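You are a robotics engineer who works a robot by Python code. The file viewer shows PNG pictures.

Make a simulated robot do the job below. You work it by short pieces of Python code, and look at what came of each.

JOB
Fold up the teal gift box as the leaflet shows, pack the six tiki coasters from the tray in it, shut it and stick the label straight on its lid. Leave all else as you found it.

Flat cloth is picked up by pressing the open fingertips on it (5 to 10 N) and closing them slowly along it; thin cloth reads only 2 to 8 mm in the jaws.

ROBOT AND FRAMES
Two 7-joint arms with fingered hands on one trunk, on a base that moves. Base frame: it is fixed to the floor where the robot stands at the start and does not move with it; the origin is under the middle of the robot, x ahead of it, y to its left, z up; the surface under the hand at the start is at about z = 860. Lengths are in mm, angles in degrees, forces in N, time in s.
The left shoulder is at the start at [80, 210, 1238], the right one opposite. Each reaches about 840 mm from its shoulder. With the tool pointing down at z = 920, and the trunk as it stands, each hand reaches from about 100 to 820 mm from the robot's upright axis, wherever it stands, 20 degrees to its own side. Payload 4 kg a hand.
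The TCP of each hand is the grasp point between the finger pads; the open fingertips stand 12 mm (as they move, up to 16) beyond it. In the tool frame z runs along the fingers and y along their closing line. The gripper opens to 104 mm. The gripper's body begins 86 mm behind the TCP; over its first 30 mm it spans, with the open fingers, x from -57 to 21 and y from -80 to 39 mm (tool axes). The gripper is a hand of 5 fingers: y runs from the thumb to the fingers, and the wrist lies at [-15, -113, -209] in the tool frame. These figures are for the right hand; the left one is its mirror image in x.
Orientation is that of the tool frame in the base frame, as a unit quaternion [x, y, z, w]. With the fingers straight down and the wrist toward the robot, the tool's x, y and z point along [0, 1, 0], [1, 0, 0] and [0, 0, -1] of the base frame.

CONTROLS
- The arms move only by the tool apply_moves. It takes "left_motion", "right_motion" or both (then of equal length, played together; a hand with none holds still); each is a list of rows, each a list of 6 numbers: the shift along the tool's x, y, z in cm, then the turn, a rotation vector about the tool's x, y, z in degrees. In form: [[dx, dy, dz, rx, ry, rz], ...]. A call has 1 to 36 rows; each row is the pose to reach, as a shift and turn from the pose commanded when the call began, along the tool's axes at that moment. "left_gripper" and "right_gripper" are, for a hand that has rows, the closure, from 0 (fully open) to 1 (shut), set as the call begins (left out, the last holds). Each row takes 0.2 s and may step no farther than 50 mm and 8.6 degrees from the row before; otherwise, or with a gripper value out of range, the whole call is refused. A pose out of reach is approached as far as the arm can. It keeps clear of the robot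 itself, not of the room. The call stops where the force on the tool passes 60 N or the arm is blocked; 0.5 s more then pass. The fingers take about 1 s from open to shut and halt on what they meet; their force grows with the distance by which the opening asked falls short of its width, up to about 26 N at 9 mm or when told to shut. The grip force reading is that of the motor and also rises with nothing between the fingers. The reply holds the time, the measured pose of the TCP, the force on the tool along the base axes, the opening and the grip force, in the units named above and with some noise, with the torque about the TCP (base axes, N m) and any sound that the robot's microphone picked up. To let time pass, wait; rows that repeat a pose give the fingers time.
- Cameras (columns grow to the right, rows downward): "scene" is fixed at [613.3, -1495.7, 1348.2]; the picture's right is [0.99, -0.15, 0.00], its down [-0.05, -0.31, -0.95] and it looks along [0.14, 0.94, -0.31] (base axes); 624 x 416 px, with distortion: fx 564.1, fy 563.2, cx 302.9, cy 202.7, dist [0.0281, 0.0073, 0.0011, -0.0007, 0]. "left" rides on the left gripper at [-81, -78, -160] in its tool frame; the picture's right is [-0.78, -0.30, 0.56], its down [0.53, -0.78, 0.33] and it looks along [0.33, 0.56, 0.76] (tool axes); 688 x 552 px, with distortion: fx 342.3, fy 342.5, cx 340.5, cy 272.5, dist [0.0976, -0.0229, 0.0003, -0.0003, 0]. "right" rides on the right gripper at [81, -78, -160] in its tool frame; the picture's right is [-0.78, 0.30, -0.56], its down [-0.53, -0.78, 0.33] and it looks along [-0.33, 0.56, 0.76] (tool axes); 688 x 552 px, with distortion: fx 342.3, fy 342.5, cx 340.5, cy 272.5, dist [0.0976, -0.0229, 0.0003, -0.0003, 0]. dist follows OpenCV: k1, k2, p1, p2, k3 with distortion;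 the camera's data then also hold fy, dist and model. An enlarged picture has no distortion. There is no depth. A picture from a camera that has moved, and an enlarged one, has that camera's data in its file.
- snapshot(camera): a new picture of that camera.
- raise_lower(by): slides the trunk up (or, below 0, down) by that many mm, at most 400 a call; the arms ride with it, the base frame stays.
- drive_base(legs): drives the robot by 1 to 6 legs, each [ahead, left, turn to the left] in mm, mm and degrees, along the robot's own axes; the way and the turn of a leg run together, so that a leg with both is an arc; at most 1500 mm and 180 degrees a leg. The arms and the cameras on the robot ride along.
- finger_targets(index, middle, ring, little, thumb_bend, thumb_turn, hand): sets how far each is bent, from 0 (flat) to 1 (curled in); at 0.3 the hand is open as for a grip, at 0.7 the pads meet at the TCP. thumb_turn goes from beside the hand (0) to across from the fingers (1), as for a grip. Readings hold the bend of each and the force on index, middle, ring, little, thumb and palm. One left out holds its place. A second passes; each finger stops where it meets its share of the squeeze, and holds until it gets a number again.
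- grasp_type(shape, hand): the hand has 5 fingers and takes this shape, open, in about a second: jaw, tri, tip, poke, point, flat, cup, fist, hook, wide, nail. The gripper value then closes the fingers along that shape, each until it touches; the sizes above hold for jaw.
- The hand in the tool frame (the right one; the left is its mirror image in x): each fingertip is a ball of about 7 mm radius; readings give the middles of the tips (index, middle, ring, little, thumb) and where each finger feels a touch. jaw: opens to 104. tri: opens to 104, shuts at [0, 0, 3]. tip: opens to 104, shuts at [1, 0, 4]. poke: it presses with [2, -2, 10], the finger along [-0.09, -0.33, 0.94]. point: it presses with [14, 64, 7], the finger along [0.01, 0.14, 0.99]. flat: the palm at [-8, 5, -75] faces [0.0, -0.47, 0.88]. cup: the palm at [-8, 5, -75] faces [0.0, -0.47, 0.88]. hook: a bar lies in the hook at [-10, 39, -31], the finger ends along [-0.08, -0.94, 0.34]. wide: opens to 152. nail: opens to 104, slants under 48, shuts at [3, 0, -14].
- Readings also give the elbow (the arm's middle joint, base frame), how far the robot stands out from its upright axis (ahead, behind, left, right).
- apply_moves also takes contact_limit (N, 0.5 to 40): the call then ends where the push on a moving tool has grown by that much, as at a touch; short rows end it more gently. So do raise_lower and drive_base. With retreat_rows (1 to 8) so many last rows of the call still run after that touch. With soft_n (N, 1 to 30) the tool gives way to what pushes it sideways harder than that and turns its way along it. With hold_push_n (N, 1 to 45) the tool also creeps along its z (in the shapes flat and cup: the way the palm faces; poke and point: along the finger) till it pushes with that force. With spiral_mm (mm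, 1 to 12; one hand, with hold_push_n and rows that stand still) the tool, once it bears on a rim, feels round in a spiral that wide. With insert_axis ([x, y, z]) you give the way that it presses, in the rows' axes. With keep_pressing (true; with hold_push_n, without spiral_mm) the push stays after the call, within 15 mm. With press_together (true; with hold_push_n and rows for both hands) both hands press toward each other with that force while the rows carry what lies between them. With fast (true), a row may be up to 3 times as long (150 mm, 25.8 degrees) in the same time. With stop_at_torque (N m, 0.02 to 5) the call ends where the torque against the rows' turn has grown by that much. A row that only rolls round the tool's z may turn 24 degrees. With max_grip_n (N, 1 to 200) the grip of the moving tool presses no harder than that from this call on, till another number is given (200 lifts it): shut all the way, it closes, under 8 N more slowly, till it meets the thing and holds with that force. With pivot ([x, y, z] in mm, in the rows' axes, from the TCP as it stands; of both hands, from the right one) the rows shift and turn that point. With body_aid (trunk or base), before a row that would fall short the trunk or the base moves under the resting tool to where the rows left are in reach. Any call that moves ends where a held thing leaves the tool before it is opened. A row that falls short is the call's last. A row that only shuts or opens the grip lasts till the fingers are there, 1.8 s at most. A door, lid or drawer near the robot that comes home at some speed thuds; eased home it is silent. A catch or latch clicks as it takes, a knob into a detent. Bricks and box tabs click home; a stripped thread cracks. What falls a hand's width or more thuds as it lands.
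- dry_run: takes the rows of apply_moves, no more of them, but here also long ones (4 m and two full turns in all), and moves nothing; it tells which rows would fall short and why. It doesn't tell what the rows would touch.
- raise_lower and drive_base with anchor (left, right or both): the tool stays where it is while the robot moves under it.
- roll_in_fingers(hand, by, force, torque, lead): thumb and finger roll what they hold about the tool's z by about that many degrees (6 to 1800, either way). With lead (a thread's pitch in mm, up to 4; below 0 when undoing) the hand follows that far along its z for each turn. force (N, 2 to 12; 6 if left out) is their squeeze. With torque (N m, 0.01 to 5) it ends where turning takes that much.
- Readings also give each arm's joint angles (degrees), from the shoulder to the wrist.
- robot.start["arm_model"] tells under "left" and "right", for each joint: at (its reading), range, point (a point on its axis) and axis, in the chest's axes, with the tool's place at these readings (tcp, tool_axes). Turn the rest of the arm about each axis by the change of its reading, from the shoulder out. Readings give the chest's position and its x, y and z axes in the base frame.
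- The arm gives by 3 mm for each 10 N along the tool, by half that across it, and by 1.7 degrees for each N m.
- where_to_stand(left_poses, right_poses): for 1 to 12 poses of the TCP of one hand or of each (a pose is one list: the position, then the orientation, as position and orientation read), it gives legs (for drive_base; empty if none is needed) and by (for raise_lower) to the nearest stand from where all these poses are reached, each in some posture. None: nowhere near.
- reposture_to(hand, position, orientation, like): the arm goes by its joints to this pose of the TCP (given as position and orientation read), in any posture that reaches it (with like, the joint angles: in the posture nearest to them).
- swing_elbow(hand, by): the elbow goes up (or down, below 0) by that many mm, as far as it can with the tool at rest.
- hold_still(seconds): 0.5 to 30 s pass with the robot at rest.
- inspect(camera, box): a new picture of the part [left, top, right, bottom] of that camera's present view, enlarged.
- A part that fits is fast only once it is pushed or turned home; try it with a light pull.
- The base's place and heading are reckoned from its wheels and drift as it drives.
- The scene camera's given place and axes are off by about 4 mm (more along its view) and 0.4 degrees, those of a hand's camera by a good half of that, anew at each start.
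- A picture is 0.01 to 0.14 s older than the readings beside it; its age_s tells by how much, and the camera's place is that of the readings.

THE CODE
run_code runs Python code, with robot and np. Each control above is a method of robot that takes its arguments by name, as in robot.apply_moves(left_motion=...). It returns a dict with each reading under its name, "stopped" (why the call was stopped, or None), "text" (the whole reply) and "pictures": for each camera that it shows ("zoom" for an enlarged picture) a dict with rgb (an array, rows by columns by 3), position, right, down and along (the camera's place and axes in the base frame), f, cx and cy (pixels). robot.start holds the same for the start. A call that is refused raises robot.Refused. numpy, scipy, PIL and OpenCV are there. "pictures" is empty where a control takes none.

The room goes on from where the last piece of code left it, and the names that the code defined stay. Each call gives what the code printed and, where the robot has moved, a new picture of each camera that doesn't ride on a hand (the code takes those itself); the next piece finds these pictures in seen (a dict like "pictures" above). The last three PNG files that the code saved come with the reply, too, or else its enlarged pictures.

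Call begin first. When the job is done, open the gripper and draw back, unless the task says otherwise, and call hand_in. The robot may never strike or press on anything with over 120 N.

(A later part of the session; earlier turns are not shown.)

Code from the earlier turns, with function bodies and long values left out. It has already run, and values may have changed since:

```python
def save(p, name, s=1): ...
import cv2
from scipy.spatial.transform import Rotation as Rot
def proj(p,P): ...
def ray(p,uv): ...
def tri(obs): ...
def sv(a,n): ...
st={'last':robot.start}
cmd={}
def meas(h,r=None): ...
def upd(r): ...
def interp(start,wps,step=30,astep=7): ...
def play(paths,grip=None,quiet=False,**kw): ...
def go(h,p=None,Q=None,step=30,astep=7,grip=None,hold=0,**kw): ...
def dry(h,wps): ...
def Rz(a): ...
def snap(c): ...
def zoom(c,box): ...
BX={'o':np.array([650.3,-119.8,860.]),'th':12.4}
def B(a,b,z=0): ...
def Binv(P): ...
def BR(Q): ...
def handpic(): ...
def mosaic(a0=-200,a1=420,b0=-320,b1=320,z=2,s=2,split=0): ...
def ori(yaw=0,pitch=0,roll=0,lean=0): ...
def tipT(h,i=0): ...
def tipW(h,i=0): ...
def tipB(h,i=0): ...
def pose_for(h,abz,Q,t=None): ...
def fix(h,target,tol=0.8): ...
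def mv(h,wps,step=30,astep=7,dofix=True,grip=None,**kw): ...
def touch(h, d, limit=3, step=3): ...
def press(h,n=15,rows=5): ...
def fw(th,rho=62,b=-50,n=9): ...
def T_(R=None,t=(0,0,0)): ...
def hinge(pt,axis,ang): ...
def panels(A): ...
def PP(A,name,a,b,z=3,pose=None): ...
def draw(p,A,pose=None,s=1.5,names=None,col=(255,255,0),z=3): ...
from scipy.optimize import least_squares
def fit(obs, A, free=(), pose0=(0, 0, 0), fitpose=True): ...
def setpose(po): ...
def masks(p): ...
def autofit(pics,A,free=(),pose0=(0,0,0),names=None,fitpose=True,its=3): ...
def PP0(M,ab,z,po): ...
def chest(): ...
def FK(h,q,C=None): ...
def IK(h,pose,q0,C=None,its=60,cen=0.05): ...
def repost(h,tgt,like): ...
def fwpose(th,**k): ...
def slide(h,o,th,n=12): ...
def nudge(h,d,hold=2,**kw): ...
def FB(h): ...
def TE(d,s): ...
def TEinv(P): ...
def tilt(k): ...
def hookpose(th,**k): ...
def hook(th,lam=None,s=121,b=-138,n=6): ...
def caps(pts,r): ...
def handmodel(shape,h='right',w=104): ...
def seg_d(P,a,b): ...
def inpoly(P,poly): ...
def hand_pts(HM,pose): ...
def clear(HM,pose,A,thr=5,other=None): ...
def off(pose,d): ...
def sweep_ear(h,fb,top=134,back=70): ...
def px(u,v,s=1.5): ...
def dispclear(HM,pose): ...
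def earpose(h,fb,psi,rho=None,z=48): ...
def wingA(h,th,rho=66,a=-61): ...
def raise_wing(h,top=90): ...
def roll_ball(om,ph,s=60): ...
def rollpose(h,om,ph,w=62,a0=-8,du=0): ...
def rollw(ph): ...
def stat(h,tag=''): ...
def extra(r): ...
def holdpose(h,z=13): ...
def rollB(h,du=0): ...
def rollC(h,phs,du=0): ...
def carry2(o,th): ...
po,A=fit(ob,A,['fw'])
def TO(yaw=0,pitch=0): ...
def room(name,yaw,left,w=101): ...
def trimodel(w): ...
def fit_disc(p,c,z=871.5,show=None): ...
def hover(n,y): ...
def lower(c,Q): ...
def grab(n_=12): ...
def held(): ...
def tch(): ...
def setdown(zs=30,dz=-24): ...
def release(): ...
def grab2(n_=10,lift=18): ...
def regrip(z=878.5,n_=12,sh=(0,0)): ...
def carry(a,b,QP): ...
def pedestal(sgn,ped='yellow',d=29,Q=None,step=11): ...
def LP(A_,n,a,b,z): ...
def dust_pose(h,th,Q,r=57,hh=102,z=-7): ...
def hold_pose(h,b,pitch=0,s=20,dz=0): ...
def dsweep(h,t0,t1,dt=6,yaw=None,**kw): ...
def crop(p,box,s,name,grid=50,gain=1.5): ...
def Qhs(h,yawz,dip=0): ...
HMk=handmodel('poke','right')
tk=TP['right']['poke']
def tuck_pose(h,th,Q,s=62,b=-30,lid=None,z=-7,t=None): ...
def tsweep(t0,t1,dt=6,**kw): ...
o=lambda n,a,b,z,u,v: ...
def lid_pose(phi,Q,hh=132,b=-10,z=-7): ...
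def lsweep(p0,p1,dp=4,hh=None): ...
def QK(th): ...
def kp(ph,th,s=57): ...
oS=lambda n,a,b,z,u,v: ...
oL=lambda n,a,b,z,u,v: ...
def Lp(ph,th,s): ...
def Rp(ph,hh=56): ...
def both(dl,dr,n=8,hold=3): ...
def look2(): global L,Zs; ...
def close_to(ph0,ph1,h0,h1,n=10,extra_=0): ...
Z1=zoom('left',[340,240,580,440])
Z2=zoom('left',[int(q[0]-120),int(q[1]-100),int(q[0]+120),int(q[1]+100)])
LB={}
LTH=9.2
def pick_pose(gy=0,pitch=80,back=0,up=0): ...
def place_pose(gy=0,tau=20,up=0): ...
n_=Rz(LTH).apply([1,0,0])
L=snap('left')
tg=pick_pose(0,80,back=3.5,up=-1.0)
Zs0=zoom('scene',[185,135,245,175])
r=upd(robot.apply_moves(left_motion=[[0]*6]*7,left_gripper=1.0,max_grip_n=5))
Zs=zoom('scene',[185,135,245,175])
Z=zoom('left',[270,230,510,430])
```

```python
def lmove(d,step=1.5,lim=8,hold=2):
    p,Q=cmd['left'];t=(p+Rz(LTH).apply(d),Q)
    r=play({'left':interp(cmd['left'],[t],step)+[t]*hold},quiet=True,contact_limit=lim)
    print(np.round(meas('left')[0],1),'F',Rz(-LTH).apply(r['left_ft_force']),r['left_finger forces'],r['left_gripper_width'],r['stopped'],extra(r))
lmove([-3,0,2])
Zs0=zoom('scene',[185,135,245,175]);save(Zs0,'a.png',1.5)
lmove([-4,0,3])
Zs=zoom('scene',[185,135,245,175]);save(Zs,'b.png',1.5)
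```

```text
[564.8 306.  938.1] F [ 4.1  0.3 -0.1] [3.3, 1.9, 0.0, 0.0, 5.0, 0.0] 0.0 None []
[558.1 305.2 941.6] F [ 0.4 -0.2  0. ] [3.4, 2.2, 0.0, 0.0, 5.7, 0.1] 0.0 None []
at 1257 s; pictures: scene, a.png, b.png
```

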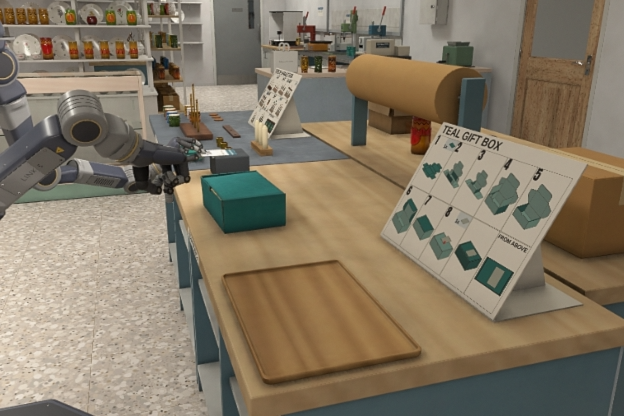

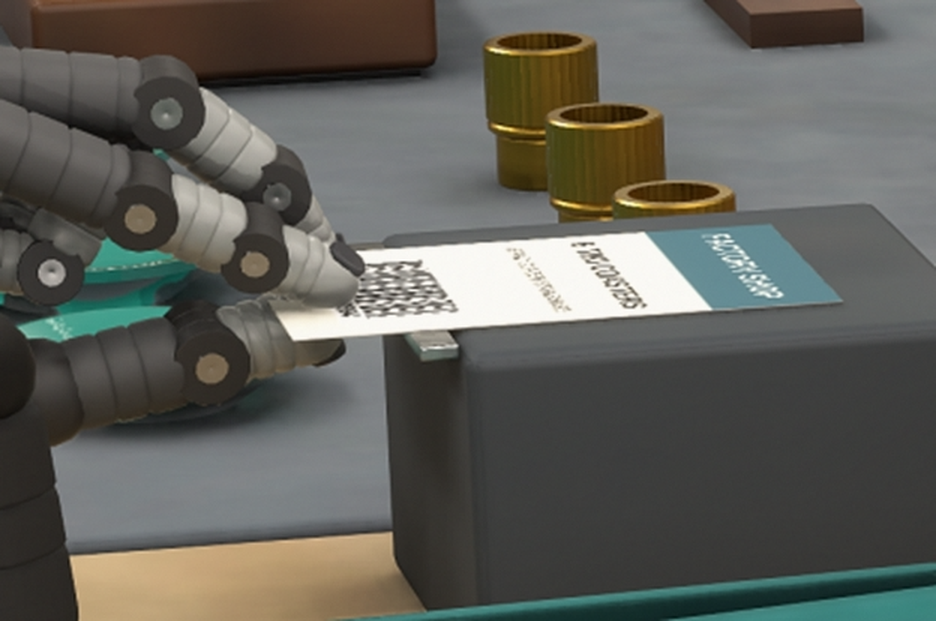

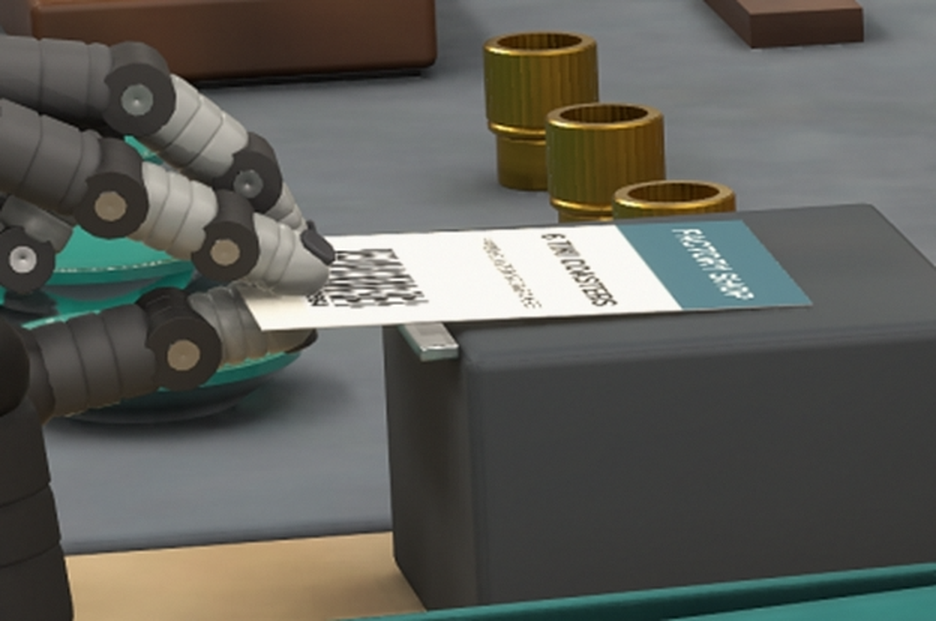

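```python
lmove([-8,0,25],step=3)
Zs0=zoom('scene',[185,125,245,165]);save(Zs0,'a.png',1.5)
lmove([-5,0,35],step=5,hold=6)
Zs=zoom('scene',[185,120,245,160]);save(Zs,'b.png',1.5)
L=snap('left');save(L,'c.png',1.3);print(st['last']['left_fingertips'],st['last'].get('left_touch'))
```

```text
[550.9 302.8 966.3] F [ 0.2  0.1 -0.5] [2.9, 2.6, 0.1, 0.0, 5.5, 0.0] 0.0 None []
[ 547.   303.1 1001.5] F [0.1 0.7 1. ] [2.9, 2.6, 0.0, 0.0, 5.5, 0.0] 0.0 None []
[[-8.6, 4.1, 5.5], [9.0, 4.8, 4.0], [25.6, -5.3, -64.4], [37.2, -5.5, -69.8], [-0.4, -7.7, 3.6]] [[-8.6, -1.8, 4.2], [8.9, -1.0, 4.1], None, None, [-0.1, -1.5, 4.2]]
at 1262 s; pictures: scene, a.png, b.png, c.png
```

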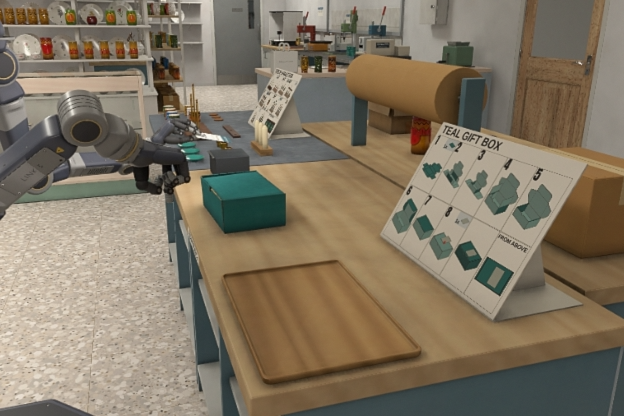

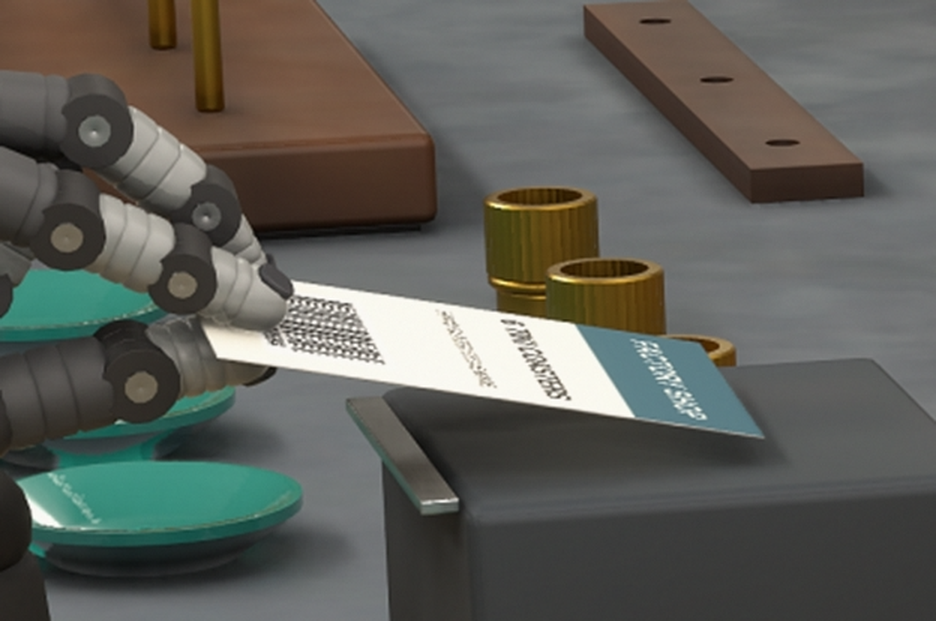

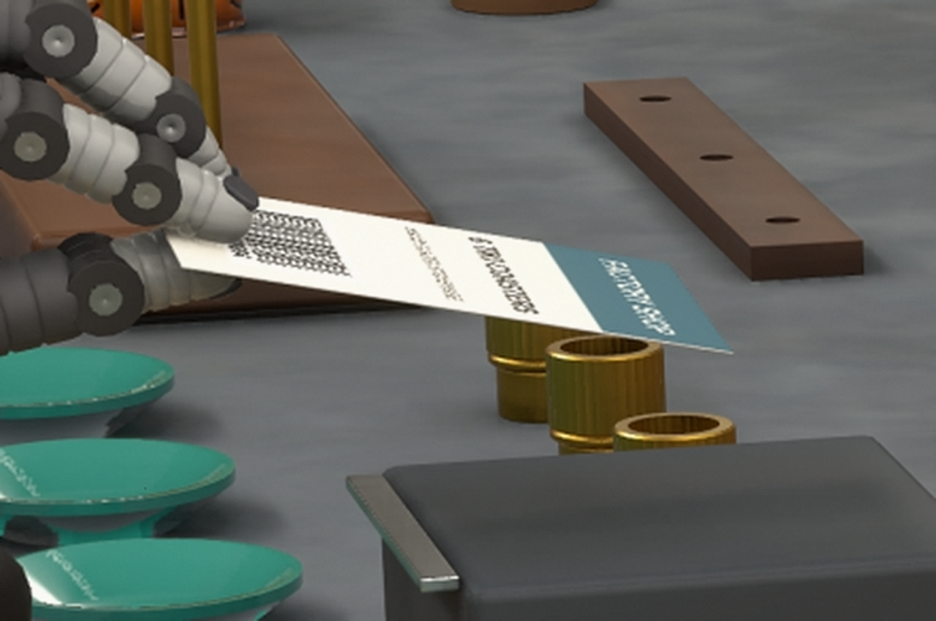

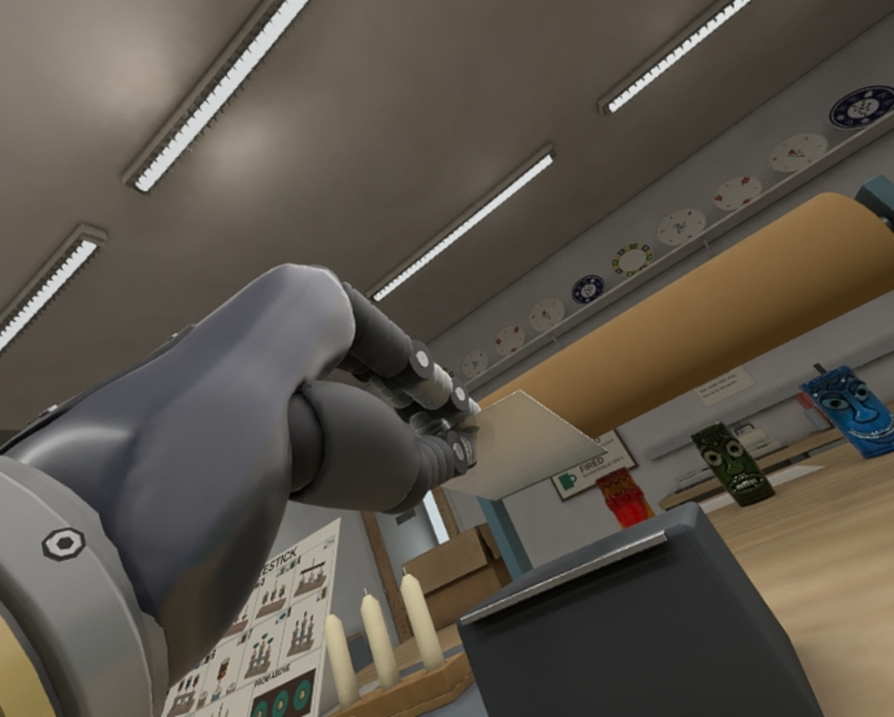

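```python
pp=place_pose(0,15,up=48)
W=[(cmd['left'][0]+[0,0,20],cmd['left'][1]),pp]
print(dry('left',W+[place_pose(0,17,up=0)])[:200].split('\n')[0])
mv('left',W,step=18,astep=3);print(st['last']['left_finger forces'],st['last'].get('left_touch'))
RV=(B(30,-150,215),ori(70,10))
print(dry('right',[(B(-120,-280,220),ori(50,12)),RV])[:200].split('\n')[0])
HTl={k:v*[-1,1,1,1] for k,v in trimodel(1).items()}
print(clear(HMk,RV,A,20,other=(HTl,pp)))
mv('right',[(B(-120,-280,220),ori(50,12)),RV])
R=snap('right');sv(draw(R,A,names=['lid','fw','sr','sl'],z=0),'a.png')
```

```text
every row is in reach
left tip [-42.4 -28.9 162.6] F [0.5 0.3 0.1] J [-23.1  19.4 -21.8  71.1  67.7  51.8 -70.2] elbow [-482.4  219.8   90.7]
[2.7, 2.6, 0.0, 0.1, 5.4, 0.0] [[-8.2, -1.4, 3.2], [8.7, 0.2, 3.4], None, None, [-0.2, -0.9, 3.0]]
every row is in reach
[]
right tip [  26.9 -148.1  212.1] F [-0.2  0.6 -0.5] J [ 13.3  87.7 -46.1  14.5  92.2 -85.6 -75.7] elbow [-303.9 -272.1  352. ]
at 1274 s; pictures: scene, a.png
```

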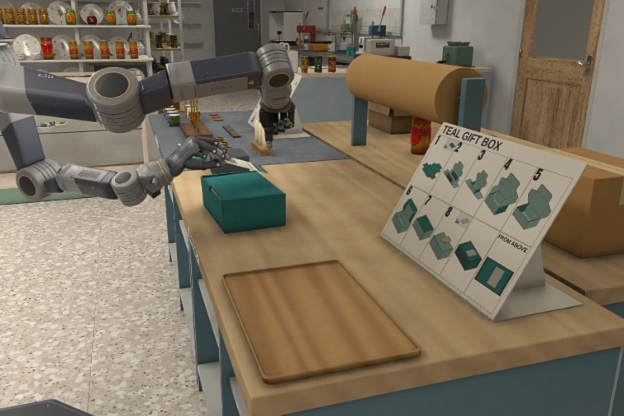

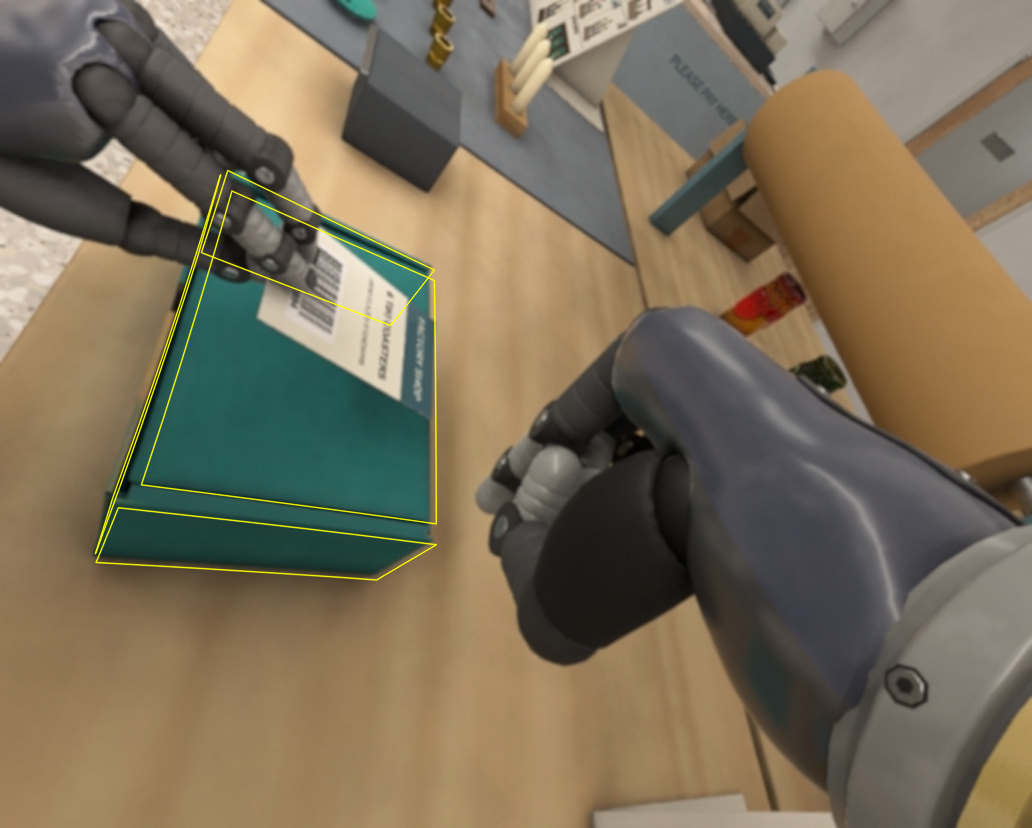

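```python
ZR=zoom('right',[40,100,340,400]);sv(np.clip(cv2.resize(ZR['rgb'],None,fx=1.7,fy=1.7,interpolation=cv2.INTER_CUBIC)*1.25,0,255).astype(np.uint8),'a.png')
Zs=zoom('scene',[190,145,300,240]);sv(np.clip(cv2.resize(Zs['rgb'],None,fx=1.7,fy=1.7,interpolation=cv2.INTER_CUBIC)*1.25,0,255).astype(np.uint8),'b.png')
L=snap('left');save(L,'c.png',1.3)
```

```text
at 1274 s; pictures: a.png, b.png, c.png
```

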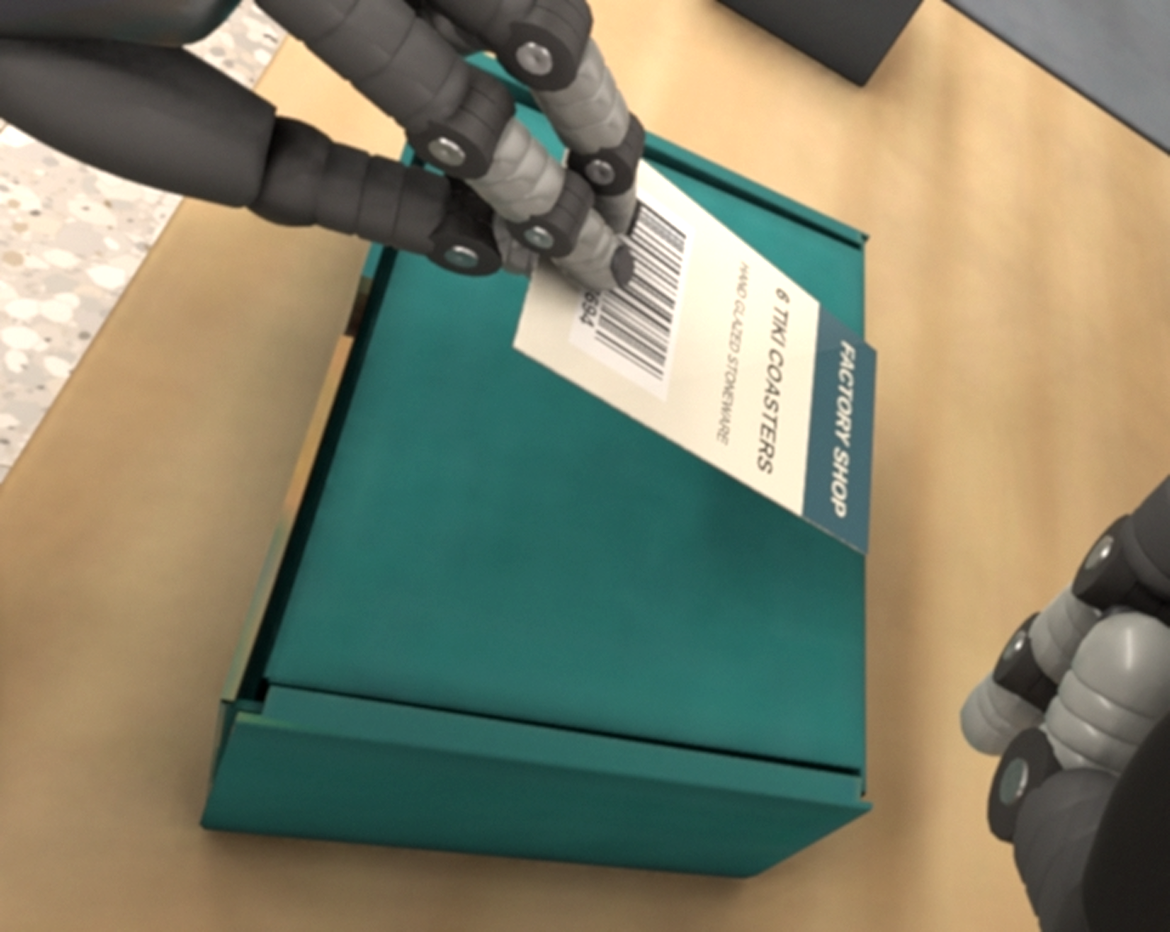

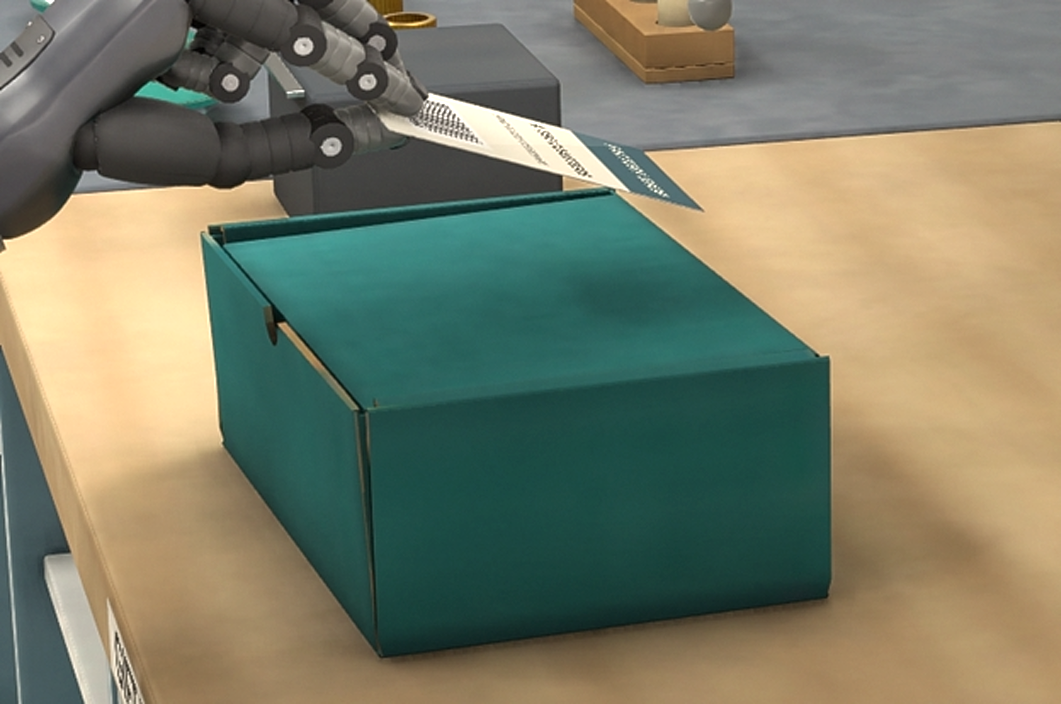

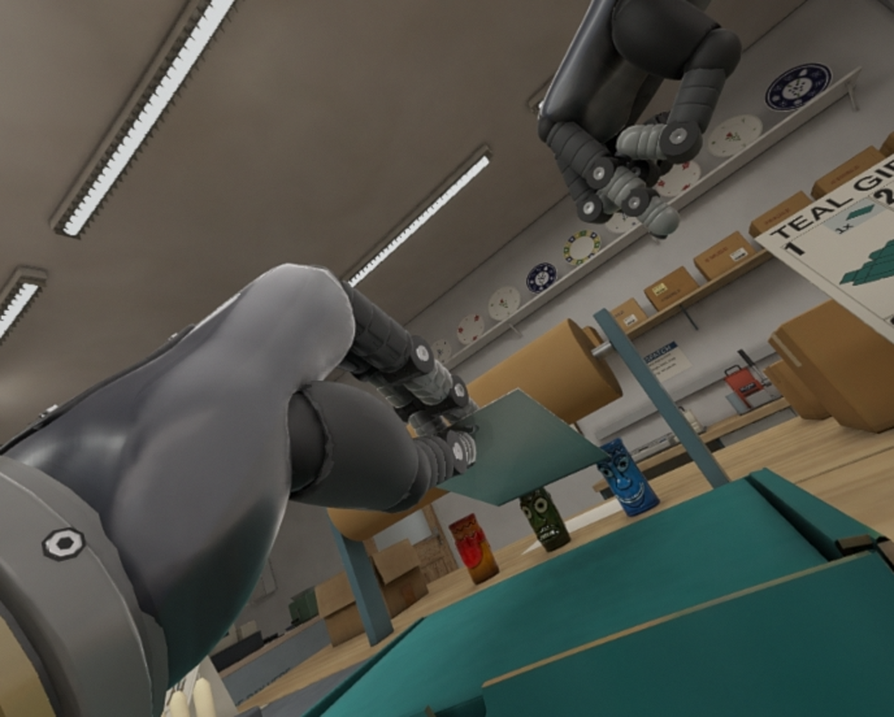

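```python
bl=tri([(Z1,px(222,388)),(Z2,px(294,414))])[0];br=tri([(Z1,px(528,210)),(Z2,px(577,159))])[0]
band=(np.linalg.norm(bl-LB['FL'])+np.linalg.norm(br-LB['FR']))/2;print('band',band)
LL,LW=114.3,76
LPT={'NR':(-LL/2,-LW/2,0),'NL':(-LL/2,LW/2,0),'FR':(LL/2,-LW/2,0),'FL':(LL/2,LW/2,0),'BR':(LL/2-band,-LW/2,0),'BL':(LL/2-band,LW/2,0)}
BPT={'rbf':(-78,-119.5,1.5),'rbb':(78,-119.5,1.5),'rtf':(-78,-119.5,85),'rtb':(78,-119.5,85),'ltb':(78,119.5,85),'ltf':(-78,119.5,85),'ftr':(-81,-115,83),'ftl':(-81,115,83),'fbl':(-79.5,115,0)}
def relfit(views,x0):
    def T(x,v): return Rot.from_rotvec(np.radians(x[3:6])).apply(v)+x[:3]
    def lab(x,v): return Rot.from_euler('ZYX',x[3:6],degrees=True).apply(v)+x[:3]
    def f(x):
        res=[]
        for i,(p,s,ob) in enumerate(views):
            c=x[6+6*i:12+6*i]
            for k,uv in ob.items():
                v=np.array(BPT[k],float) if k in BPT else lab(x[:6],LPT[k])
                W=B(*T(c,v));d=np.linalg.norm(W-p['position'])
                res+=list((proj(p,W)[0]-np.array(px(*uv,s)))*d/p['f']*(1 if k in BPT else 1.5))
            res+=list(c[:3]/10)+list(c[3:]/np.array([.8,.8,2]))
        return np.array(res)
    s_=least_squares(f,np.r_[x0,np.zeros(6*len(views))]);x=s_.x
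    print('label centre',x[:3],'yaw,pitch,roll',np.round(x[3:6],2),'rms',np.sqrt((s_.fun**2).mean()).round(2));print('box corr',x[6:].reshape(-1,6))
    C={k:lab(x[:6],LPT[k]) for k in('NR','NL','FR','FL')};print(C);return x,C
vR=(ZR,1.7,dict(rbf=(201,825),rbb=(750,877),rtf=(237,719),rtb=(872,806),ltb=(868,235),ftr=(221,700),NR=(513,346),FR=(866,553),FL=(876,348),BR=(803,514),BL=(819,301)))
vS=(Zs,1.7,dict(rbf=(381,657),rbb=(829,596),rtf=(369,410),rtb=(830,357),ltb=(612,188),ftl=(201,233),fbl=(222,443),NR=(385,127),FR=(704,211),FL=(641,149),BR=(629,192),BL=(570,129)))
x,C=relfit([vR,vS],[0,-20,145,0,17,0])
print('TCP',Binv(meas('left')[0]))
```

```text
band 27.4467165358283
label centre [  2.4 -20.2 143.2] yaw,pitch,roll [-0.3 19.6  2.9] rms 0.58
box corr [[-2.5  3.2  0.2  0.3  0.1  0.2]
 [ 0.7  5.8 -2.5  0.1  0.1  0.2]]
{'NR': array([-52.3, -57.8, 160.6]), 'NL': array([-50.6,  18.1, 164.2]), 'FR': array([ 55.3, -58.5, 122.2]), 'FL': array([ 57.1,  17.4, 125.8])}
TCP [-46.4 -21.3 160.2]
at 1274 s; pictures: none, as the robot has not moved
```

```python
def retarget(x,tau,zfar,a_far=57.3,b=-20.5):
    R0_=Rot.from_euler('ZYX',x[3:6],degrees=True);R1=Rot.from_euler('ZYX',[0,tau,0],degrees=True)
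    c1=np.array([a_far,b,zfar])-R1.apply([LL/2,0,0]);D=R1*R0_.inv()
    p,Q=cmd['left'];pb=Binv(p);pb1=c1+D.apply(pb-x[:3])
    Dw=Rz(BX['th'])*D*Rz(-BX['th']);return (B(*pb1),Dw*Q)
t1=retarget(x,15,93);t2=retarget(x,15,85)
print(Binv(t1[0]),clear(HTl,t2,A,14))
QR=ori(35,5);rp=pose_for('right',(43,-20.5,125),QR,tk);rp2=pose_for('right',(43,-20.5,92),QR,tk)
print(dry('right',[rp,rp2])[:200].split('\n')[0],clear(HMk,rp2,A,10,other=(HTl,t2)))
r=go('left',t1[0],t1[1],step=6,astep=1.5,hold=2,quiet=True);print(Binv(meas('left')[0]),r['left_finger forces'],r['stopped'])
ZR=zoom('right',[40,100,340,400]);sv(np.clip(cv2.resize(ZR['rgb'],None,fx=1.7,fy=1.7,interpolation=cv2.INTER_CUBIC)*1.25,0,255).astype(np.uint8),'a.png')
Zs=zoom('scene',[190,145,300,240]);sv(np.clip(cv2.resize(Zs['rgb'],None,fx=1.7,fy=1.7,interpolation=cv2.INTER_CUBIC)*1.25,0,255).astype(np.uint8),'b.png')
```

```text
[-48.9 -21.  120.2] ['thumb-fw 1', 'thumb-lid 5', 'thumb-tuck 5', 'ttip-fw 9', 'ttip-lid 8', 'ttip-tuck 9']
every row is in reach ['tip-lid 0']
[-47.5 -21.4 120.8] [3.2, 2.5, 0.1, 0.1, 5.6, 0.0] None
at 1276 s; pictures: scene, a.png, b.png
```

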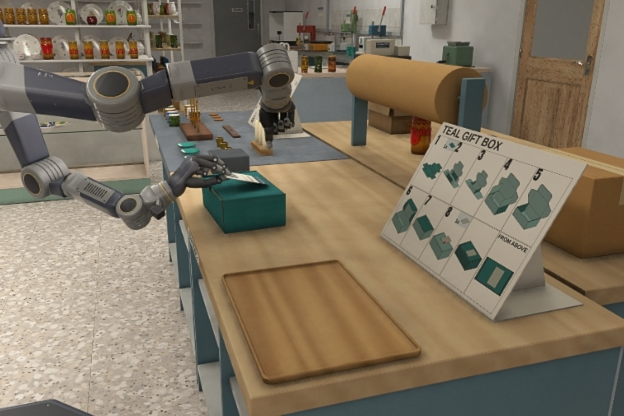

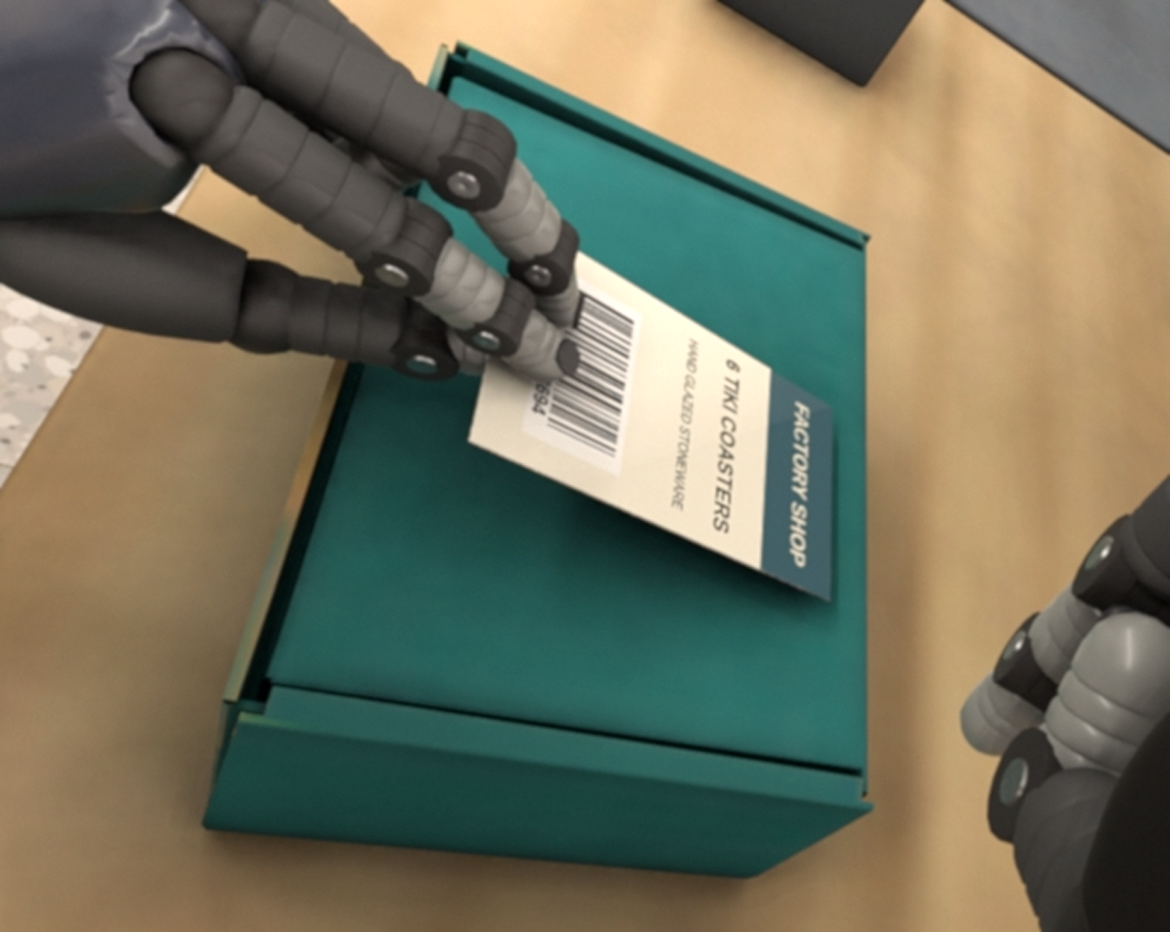

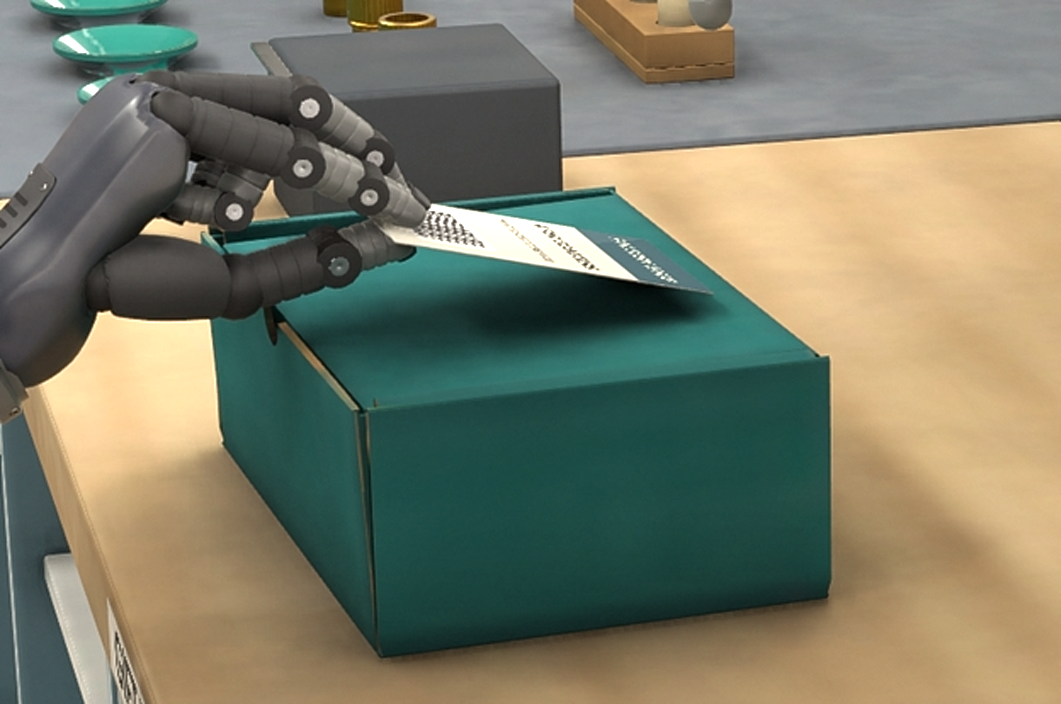

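```python
vR=(ZR,1.7,dict(rbf=(203,826),rbb=(751,878),rtf=(239,720),rtb=(873,807),ltb=(869,236),ltf=(458,41),ftr=(223,701),NR=(468,440),FR=(829,600),FL=(833,407),BR=(761,569),BL=(771,366)))
vS=(Zs,1.7,dict(rbf=(381,657),rbb=(829,596),rtf=(369,410),rtb=(830,357),ltb=(612,188),ftl=(201,233),fbl=(222,443),NR=(394,241),FR=(713,293),FL=(645,238),BR=(637,281),BL=(574,227)))
x,C=relfit([vR,vS],[0,-20,110,0,15,0])
t1=retarget(x,19,90)
print(Binv(t1[0]),clear(HTl,off(t1,[0,0,-5]),A,14))
r=go('left',t1[0],t1[1],step=4,astep=1.5,hold=2,quiet=True);print(Binv(meas('left')[0]),r['left_finger forces'],r['stopped'])
ZR=zoom('right',[40,100,340,400]);sv(np.clip(cv2.resize(ZR['rgb'],None,fx=1.7,fy=1.7,interpolation=cv2.INTER_CUBIC)*1.25,0,255).astype(np.uint8),'a.png')
Zs=zoom('scene',[190,145,300,240]);sv(np.clip(cv2.resize(Zs['rgb'],None,fx=1.7,fy=1.7,interpolation=cv2.INTER_CUBIC)*1.25,0,255).astype(np.uint8),'b.png')
```

```text
label centre [  3.  -20.8 107.7] yaw,pitch,roll [-0.1 15.  -0.3] rms 0.51
box corr [[-2.2  2.9  0.2  0.2  0.   0. ]
 [ 1.6  9.5 -3.7  0.2  0.2  0.3]]
{'NR': array([-52.2, -58.7, 122.7]), 'NL': array([-52.2,  17.3, 122.3]), 'FR': array([ 58.2, -58.9,  93.1]), 'FL': array([58.2, 17.1, 92.8])}
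[-47.7 -20.8 124.7] ['thumb-fw 10']
[-46.9 -20.9 125.4] [3.1, 2.5, 0.0, 0.0, 5.6, 0.1] None
at 1277 s; pictures: scene, a.png, b.png
```

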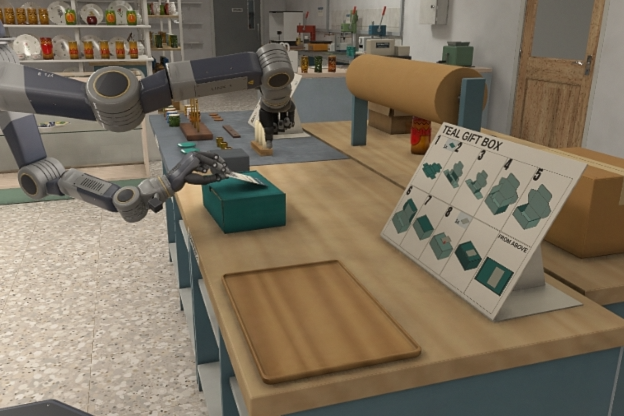

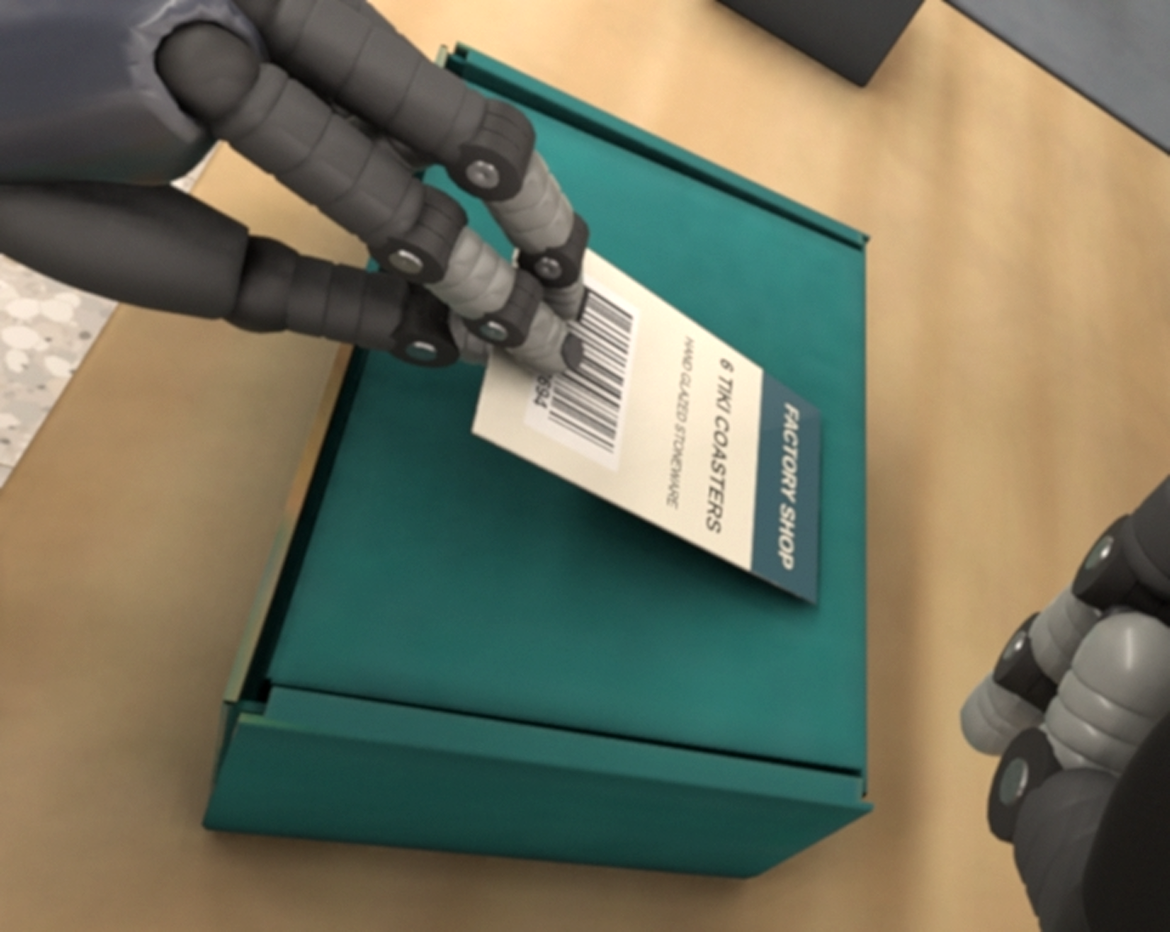

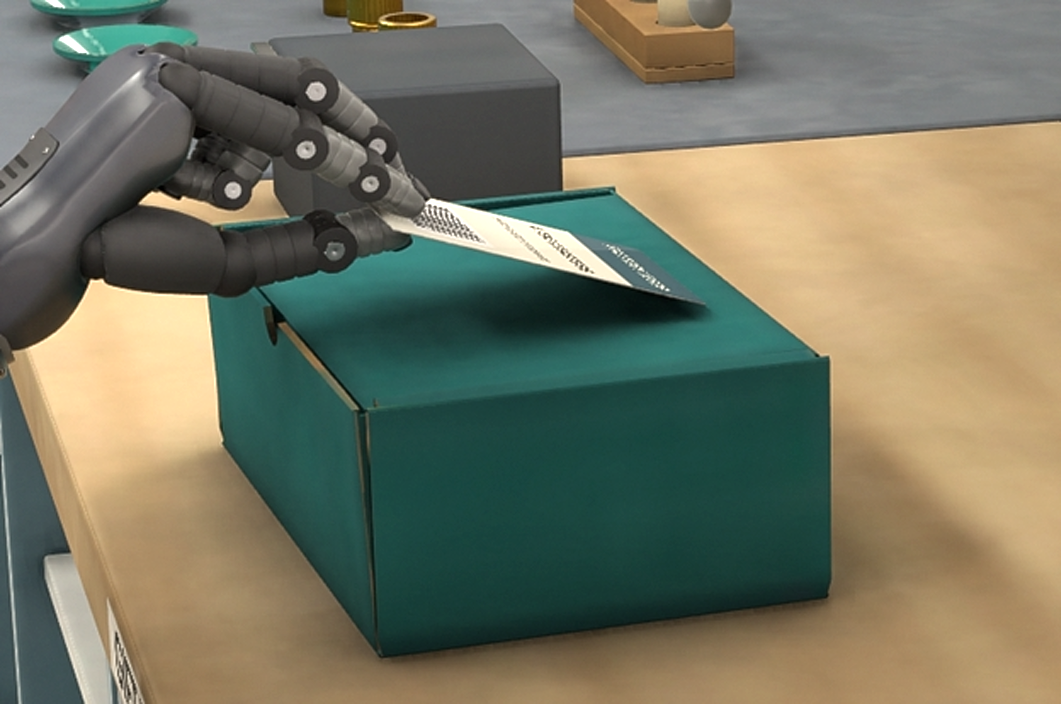

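```python
vR[2].update(NR=(472,432),FR=(816,605),FL=(821,412),BR=(751,568),BL=(763,368));vR=(ZR,1.7,vR[2])
vS[2].update(NR=(393,229),FR=(706,305),FL=(638,250),BR=(632,287),BL=(569,232));vS=(Zs,1.7,vS[2])
x,C=relfit([vR,vS],[0,-20,110,0,18,0])
far=(C['FR']+C['FL'])/2;d=np.array([57.2,-20.5,84.0])-far;print('d',d)
r=nudge('left',d,step=1.5,hold=2);print(Binv(meas('left')[0]),FB('left'),r['left_finger forces'],r['stopped'],extra(r))
ZR=zoom('right',[40,100,340,400]);sv(np.clip(cv2.resize(ZR['rgb'],None,fx=1.7,fy=1.7,interpolation=cv2.INTER_CUBIC)*1.25,0,255).astype(np.uint8),'a.png')
Zs=zoom('scene',[190,145,300,240]);sv(np.clip(cv2.resize(Zs['rgb'],None,fx=1.7,fy=1.7,interpolation=cv2.INTER_CUBIC)*1.25,0,255).astype(np.uint8),'b.png')
```

```text
label centre [  1.7 -20.9 107.8] yaw,pitch,roll [-0.2 19.2 -0.3] rms 0.54
box corr [[-1.7  1.6  0.1  0.2 -0.   0.1]
 [ 1.6  9.5 -3.6  0.2  0.2  0.3]]
{'NR': array([-52.3, -58.7, 126.8]), 'NL': array([-52.2,  17.3, 126.4]), 'FR': array([ 55.6, -59. ,  89.3]), 'FL': array([55.7, 17. , 88.9])}
d [ 1.5  0.5 -5.1]
[-43.8 -19.4 120.8] [0.5 0.2 0. ] [3.0, 2.5, 0.1, 0.0, 5.6, 0.0] None []
at 1279 s; pictures: scene, a.png, b.png
```

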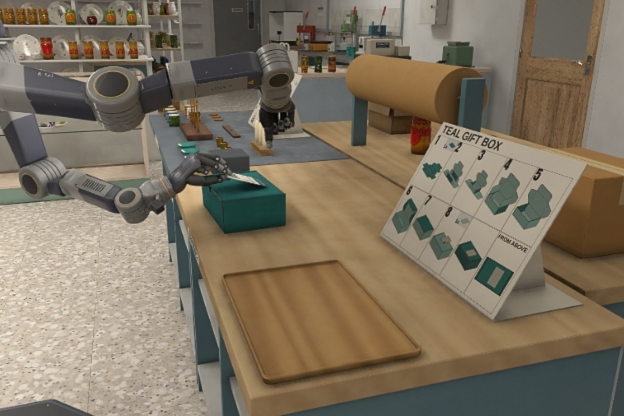

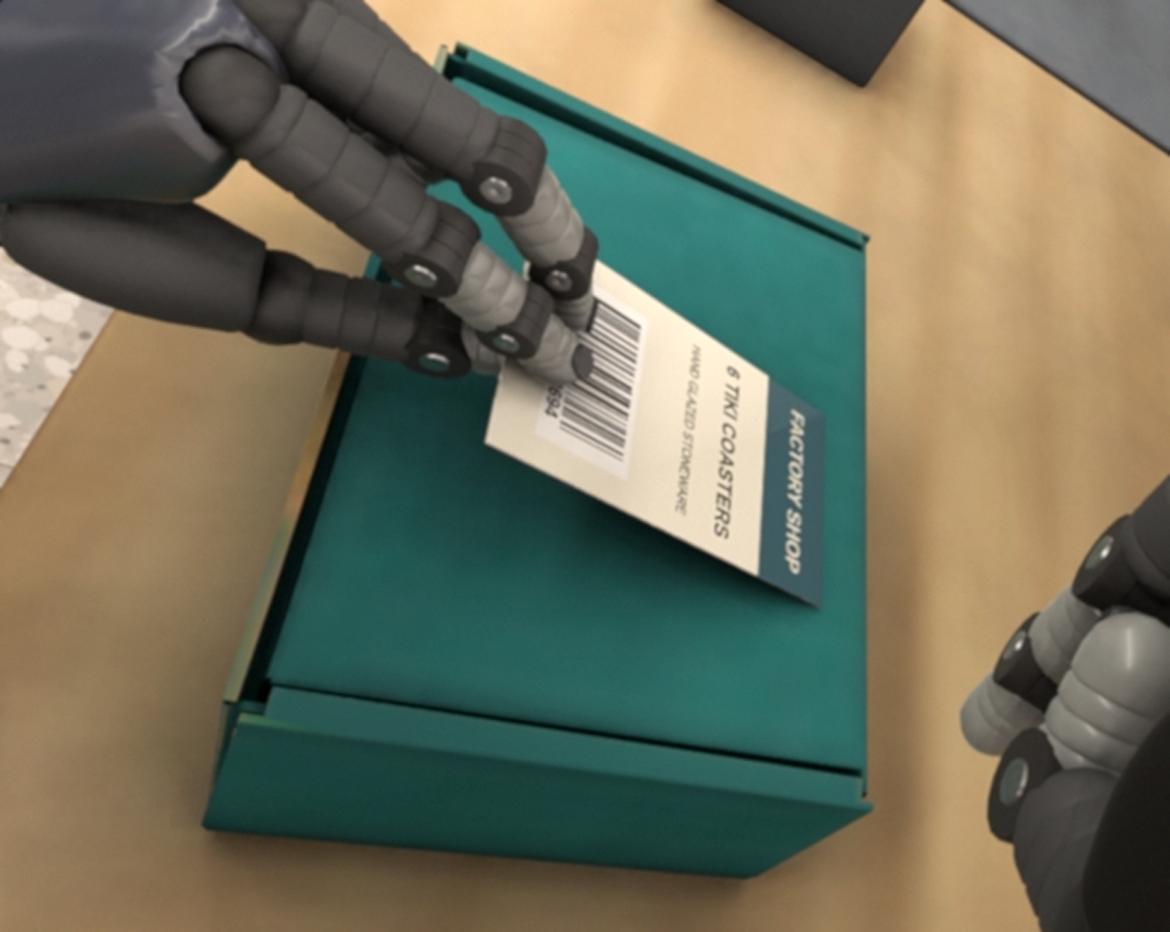

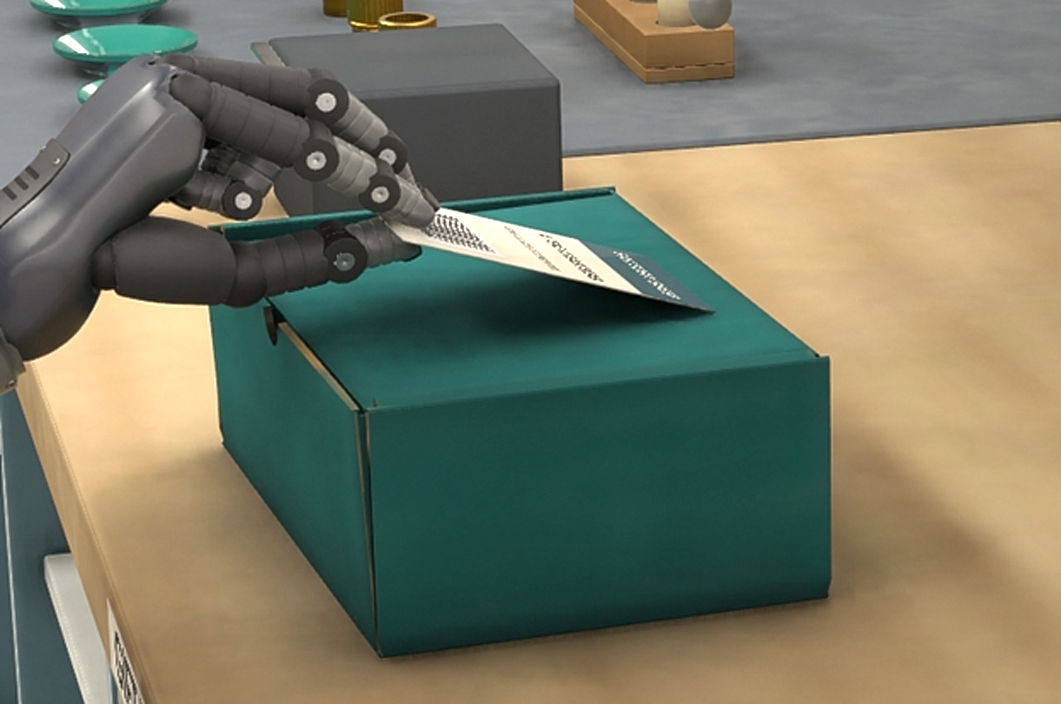

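```python
vR[2].update(NR=(484,442),FR=(821,609),FL=(825,417),BR=(757,574),BL=(769,376));vR=(ZR,1.7,vR[2])
vS[2].update(NR=(403,241),FR=(715,312),FL=(647,257),BR=(640,294),BL=(578,240));vS=(Zs,1.7,vS[2])
x,C=relfit([vR,vS],[0,-20,110,0,18,0])
far=(C['FR']+C['FL'])/2;da=56.8-far[0];print('da',da)
if abs(da)>1.2:
    r=nudge('left',[da,0,0],step=1,hold=2);print(Binv(meas('left')[0]),FB('left'),r['left_finger forces'],r['stopped'],extra(r))
rp=pose_for('right',(43,-18.5,112),QR,tk)
print(clear(HMk,off(rp,[0,0,45]),A,15,other=(HTl,cmd['left'])),clear(HMk,rp,A,15,other=(HTl,cmd['left'])))
mv('right',[off(rp,[0,-20,60]),rp],step=20)
Zs=zoom('scene',[190,145,300,240]);sv(np.clip(cv2.resize(Zs['rgb'],None,fx=1.7,fy=1.7,interpolation=cv2.INTER_CUBIC)*1.25,0,255).astype(np.uint8),'b.png')
R=snap('right');save(R,'a.png',1.4)
```

```text
label centre [  5.2 -19.7 104. ] yaw,pitch,roll [-0.2 18.6 -0.3] rms 0.53
box corr [[-1.8  1.6  0.   0.2  0.   0.1]
 [ 1.8 10.3 -3.9  0.2  0.1  0.4]]
{'NR': array([-49. , -57.6, 122.4]), 'NL': array([-48.9,  18.4, 122. ]), 'FR': array([ 59.3, -57.9,  85.9]), 'FL': array([59.4, 18.1, 85.5])}
da -2.536941083759899
[-48.4 -20.3 121.2] [ 0.6  0.1 -0.6] [3.2, 2.5, 0.0, 0.0, 5.5, 0.0] None []
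[] []
right tip [ 42.4 -17.3 111.3] F [ 0.4 -0.5 -1.4] J [ 10.2  71.7 -63.3  46.6  65.4 -53.9 -10.9] elbow [-314.5 -257.3  275.2]
at 1284 s; pictures: scene, b.png, a.png
```

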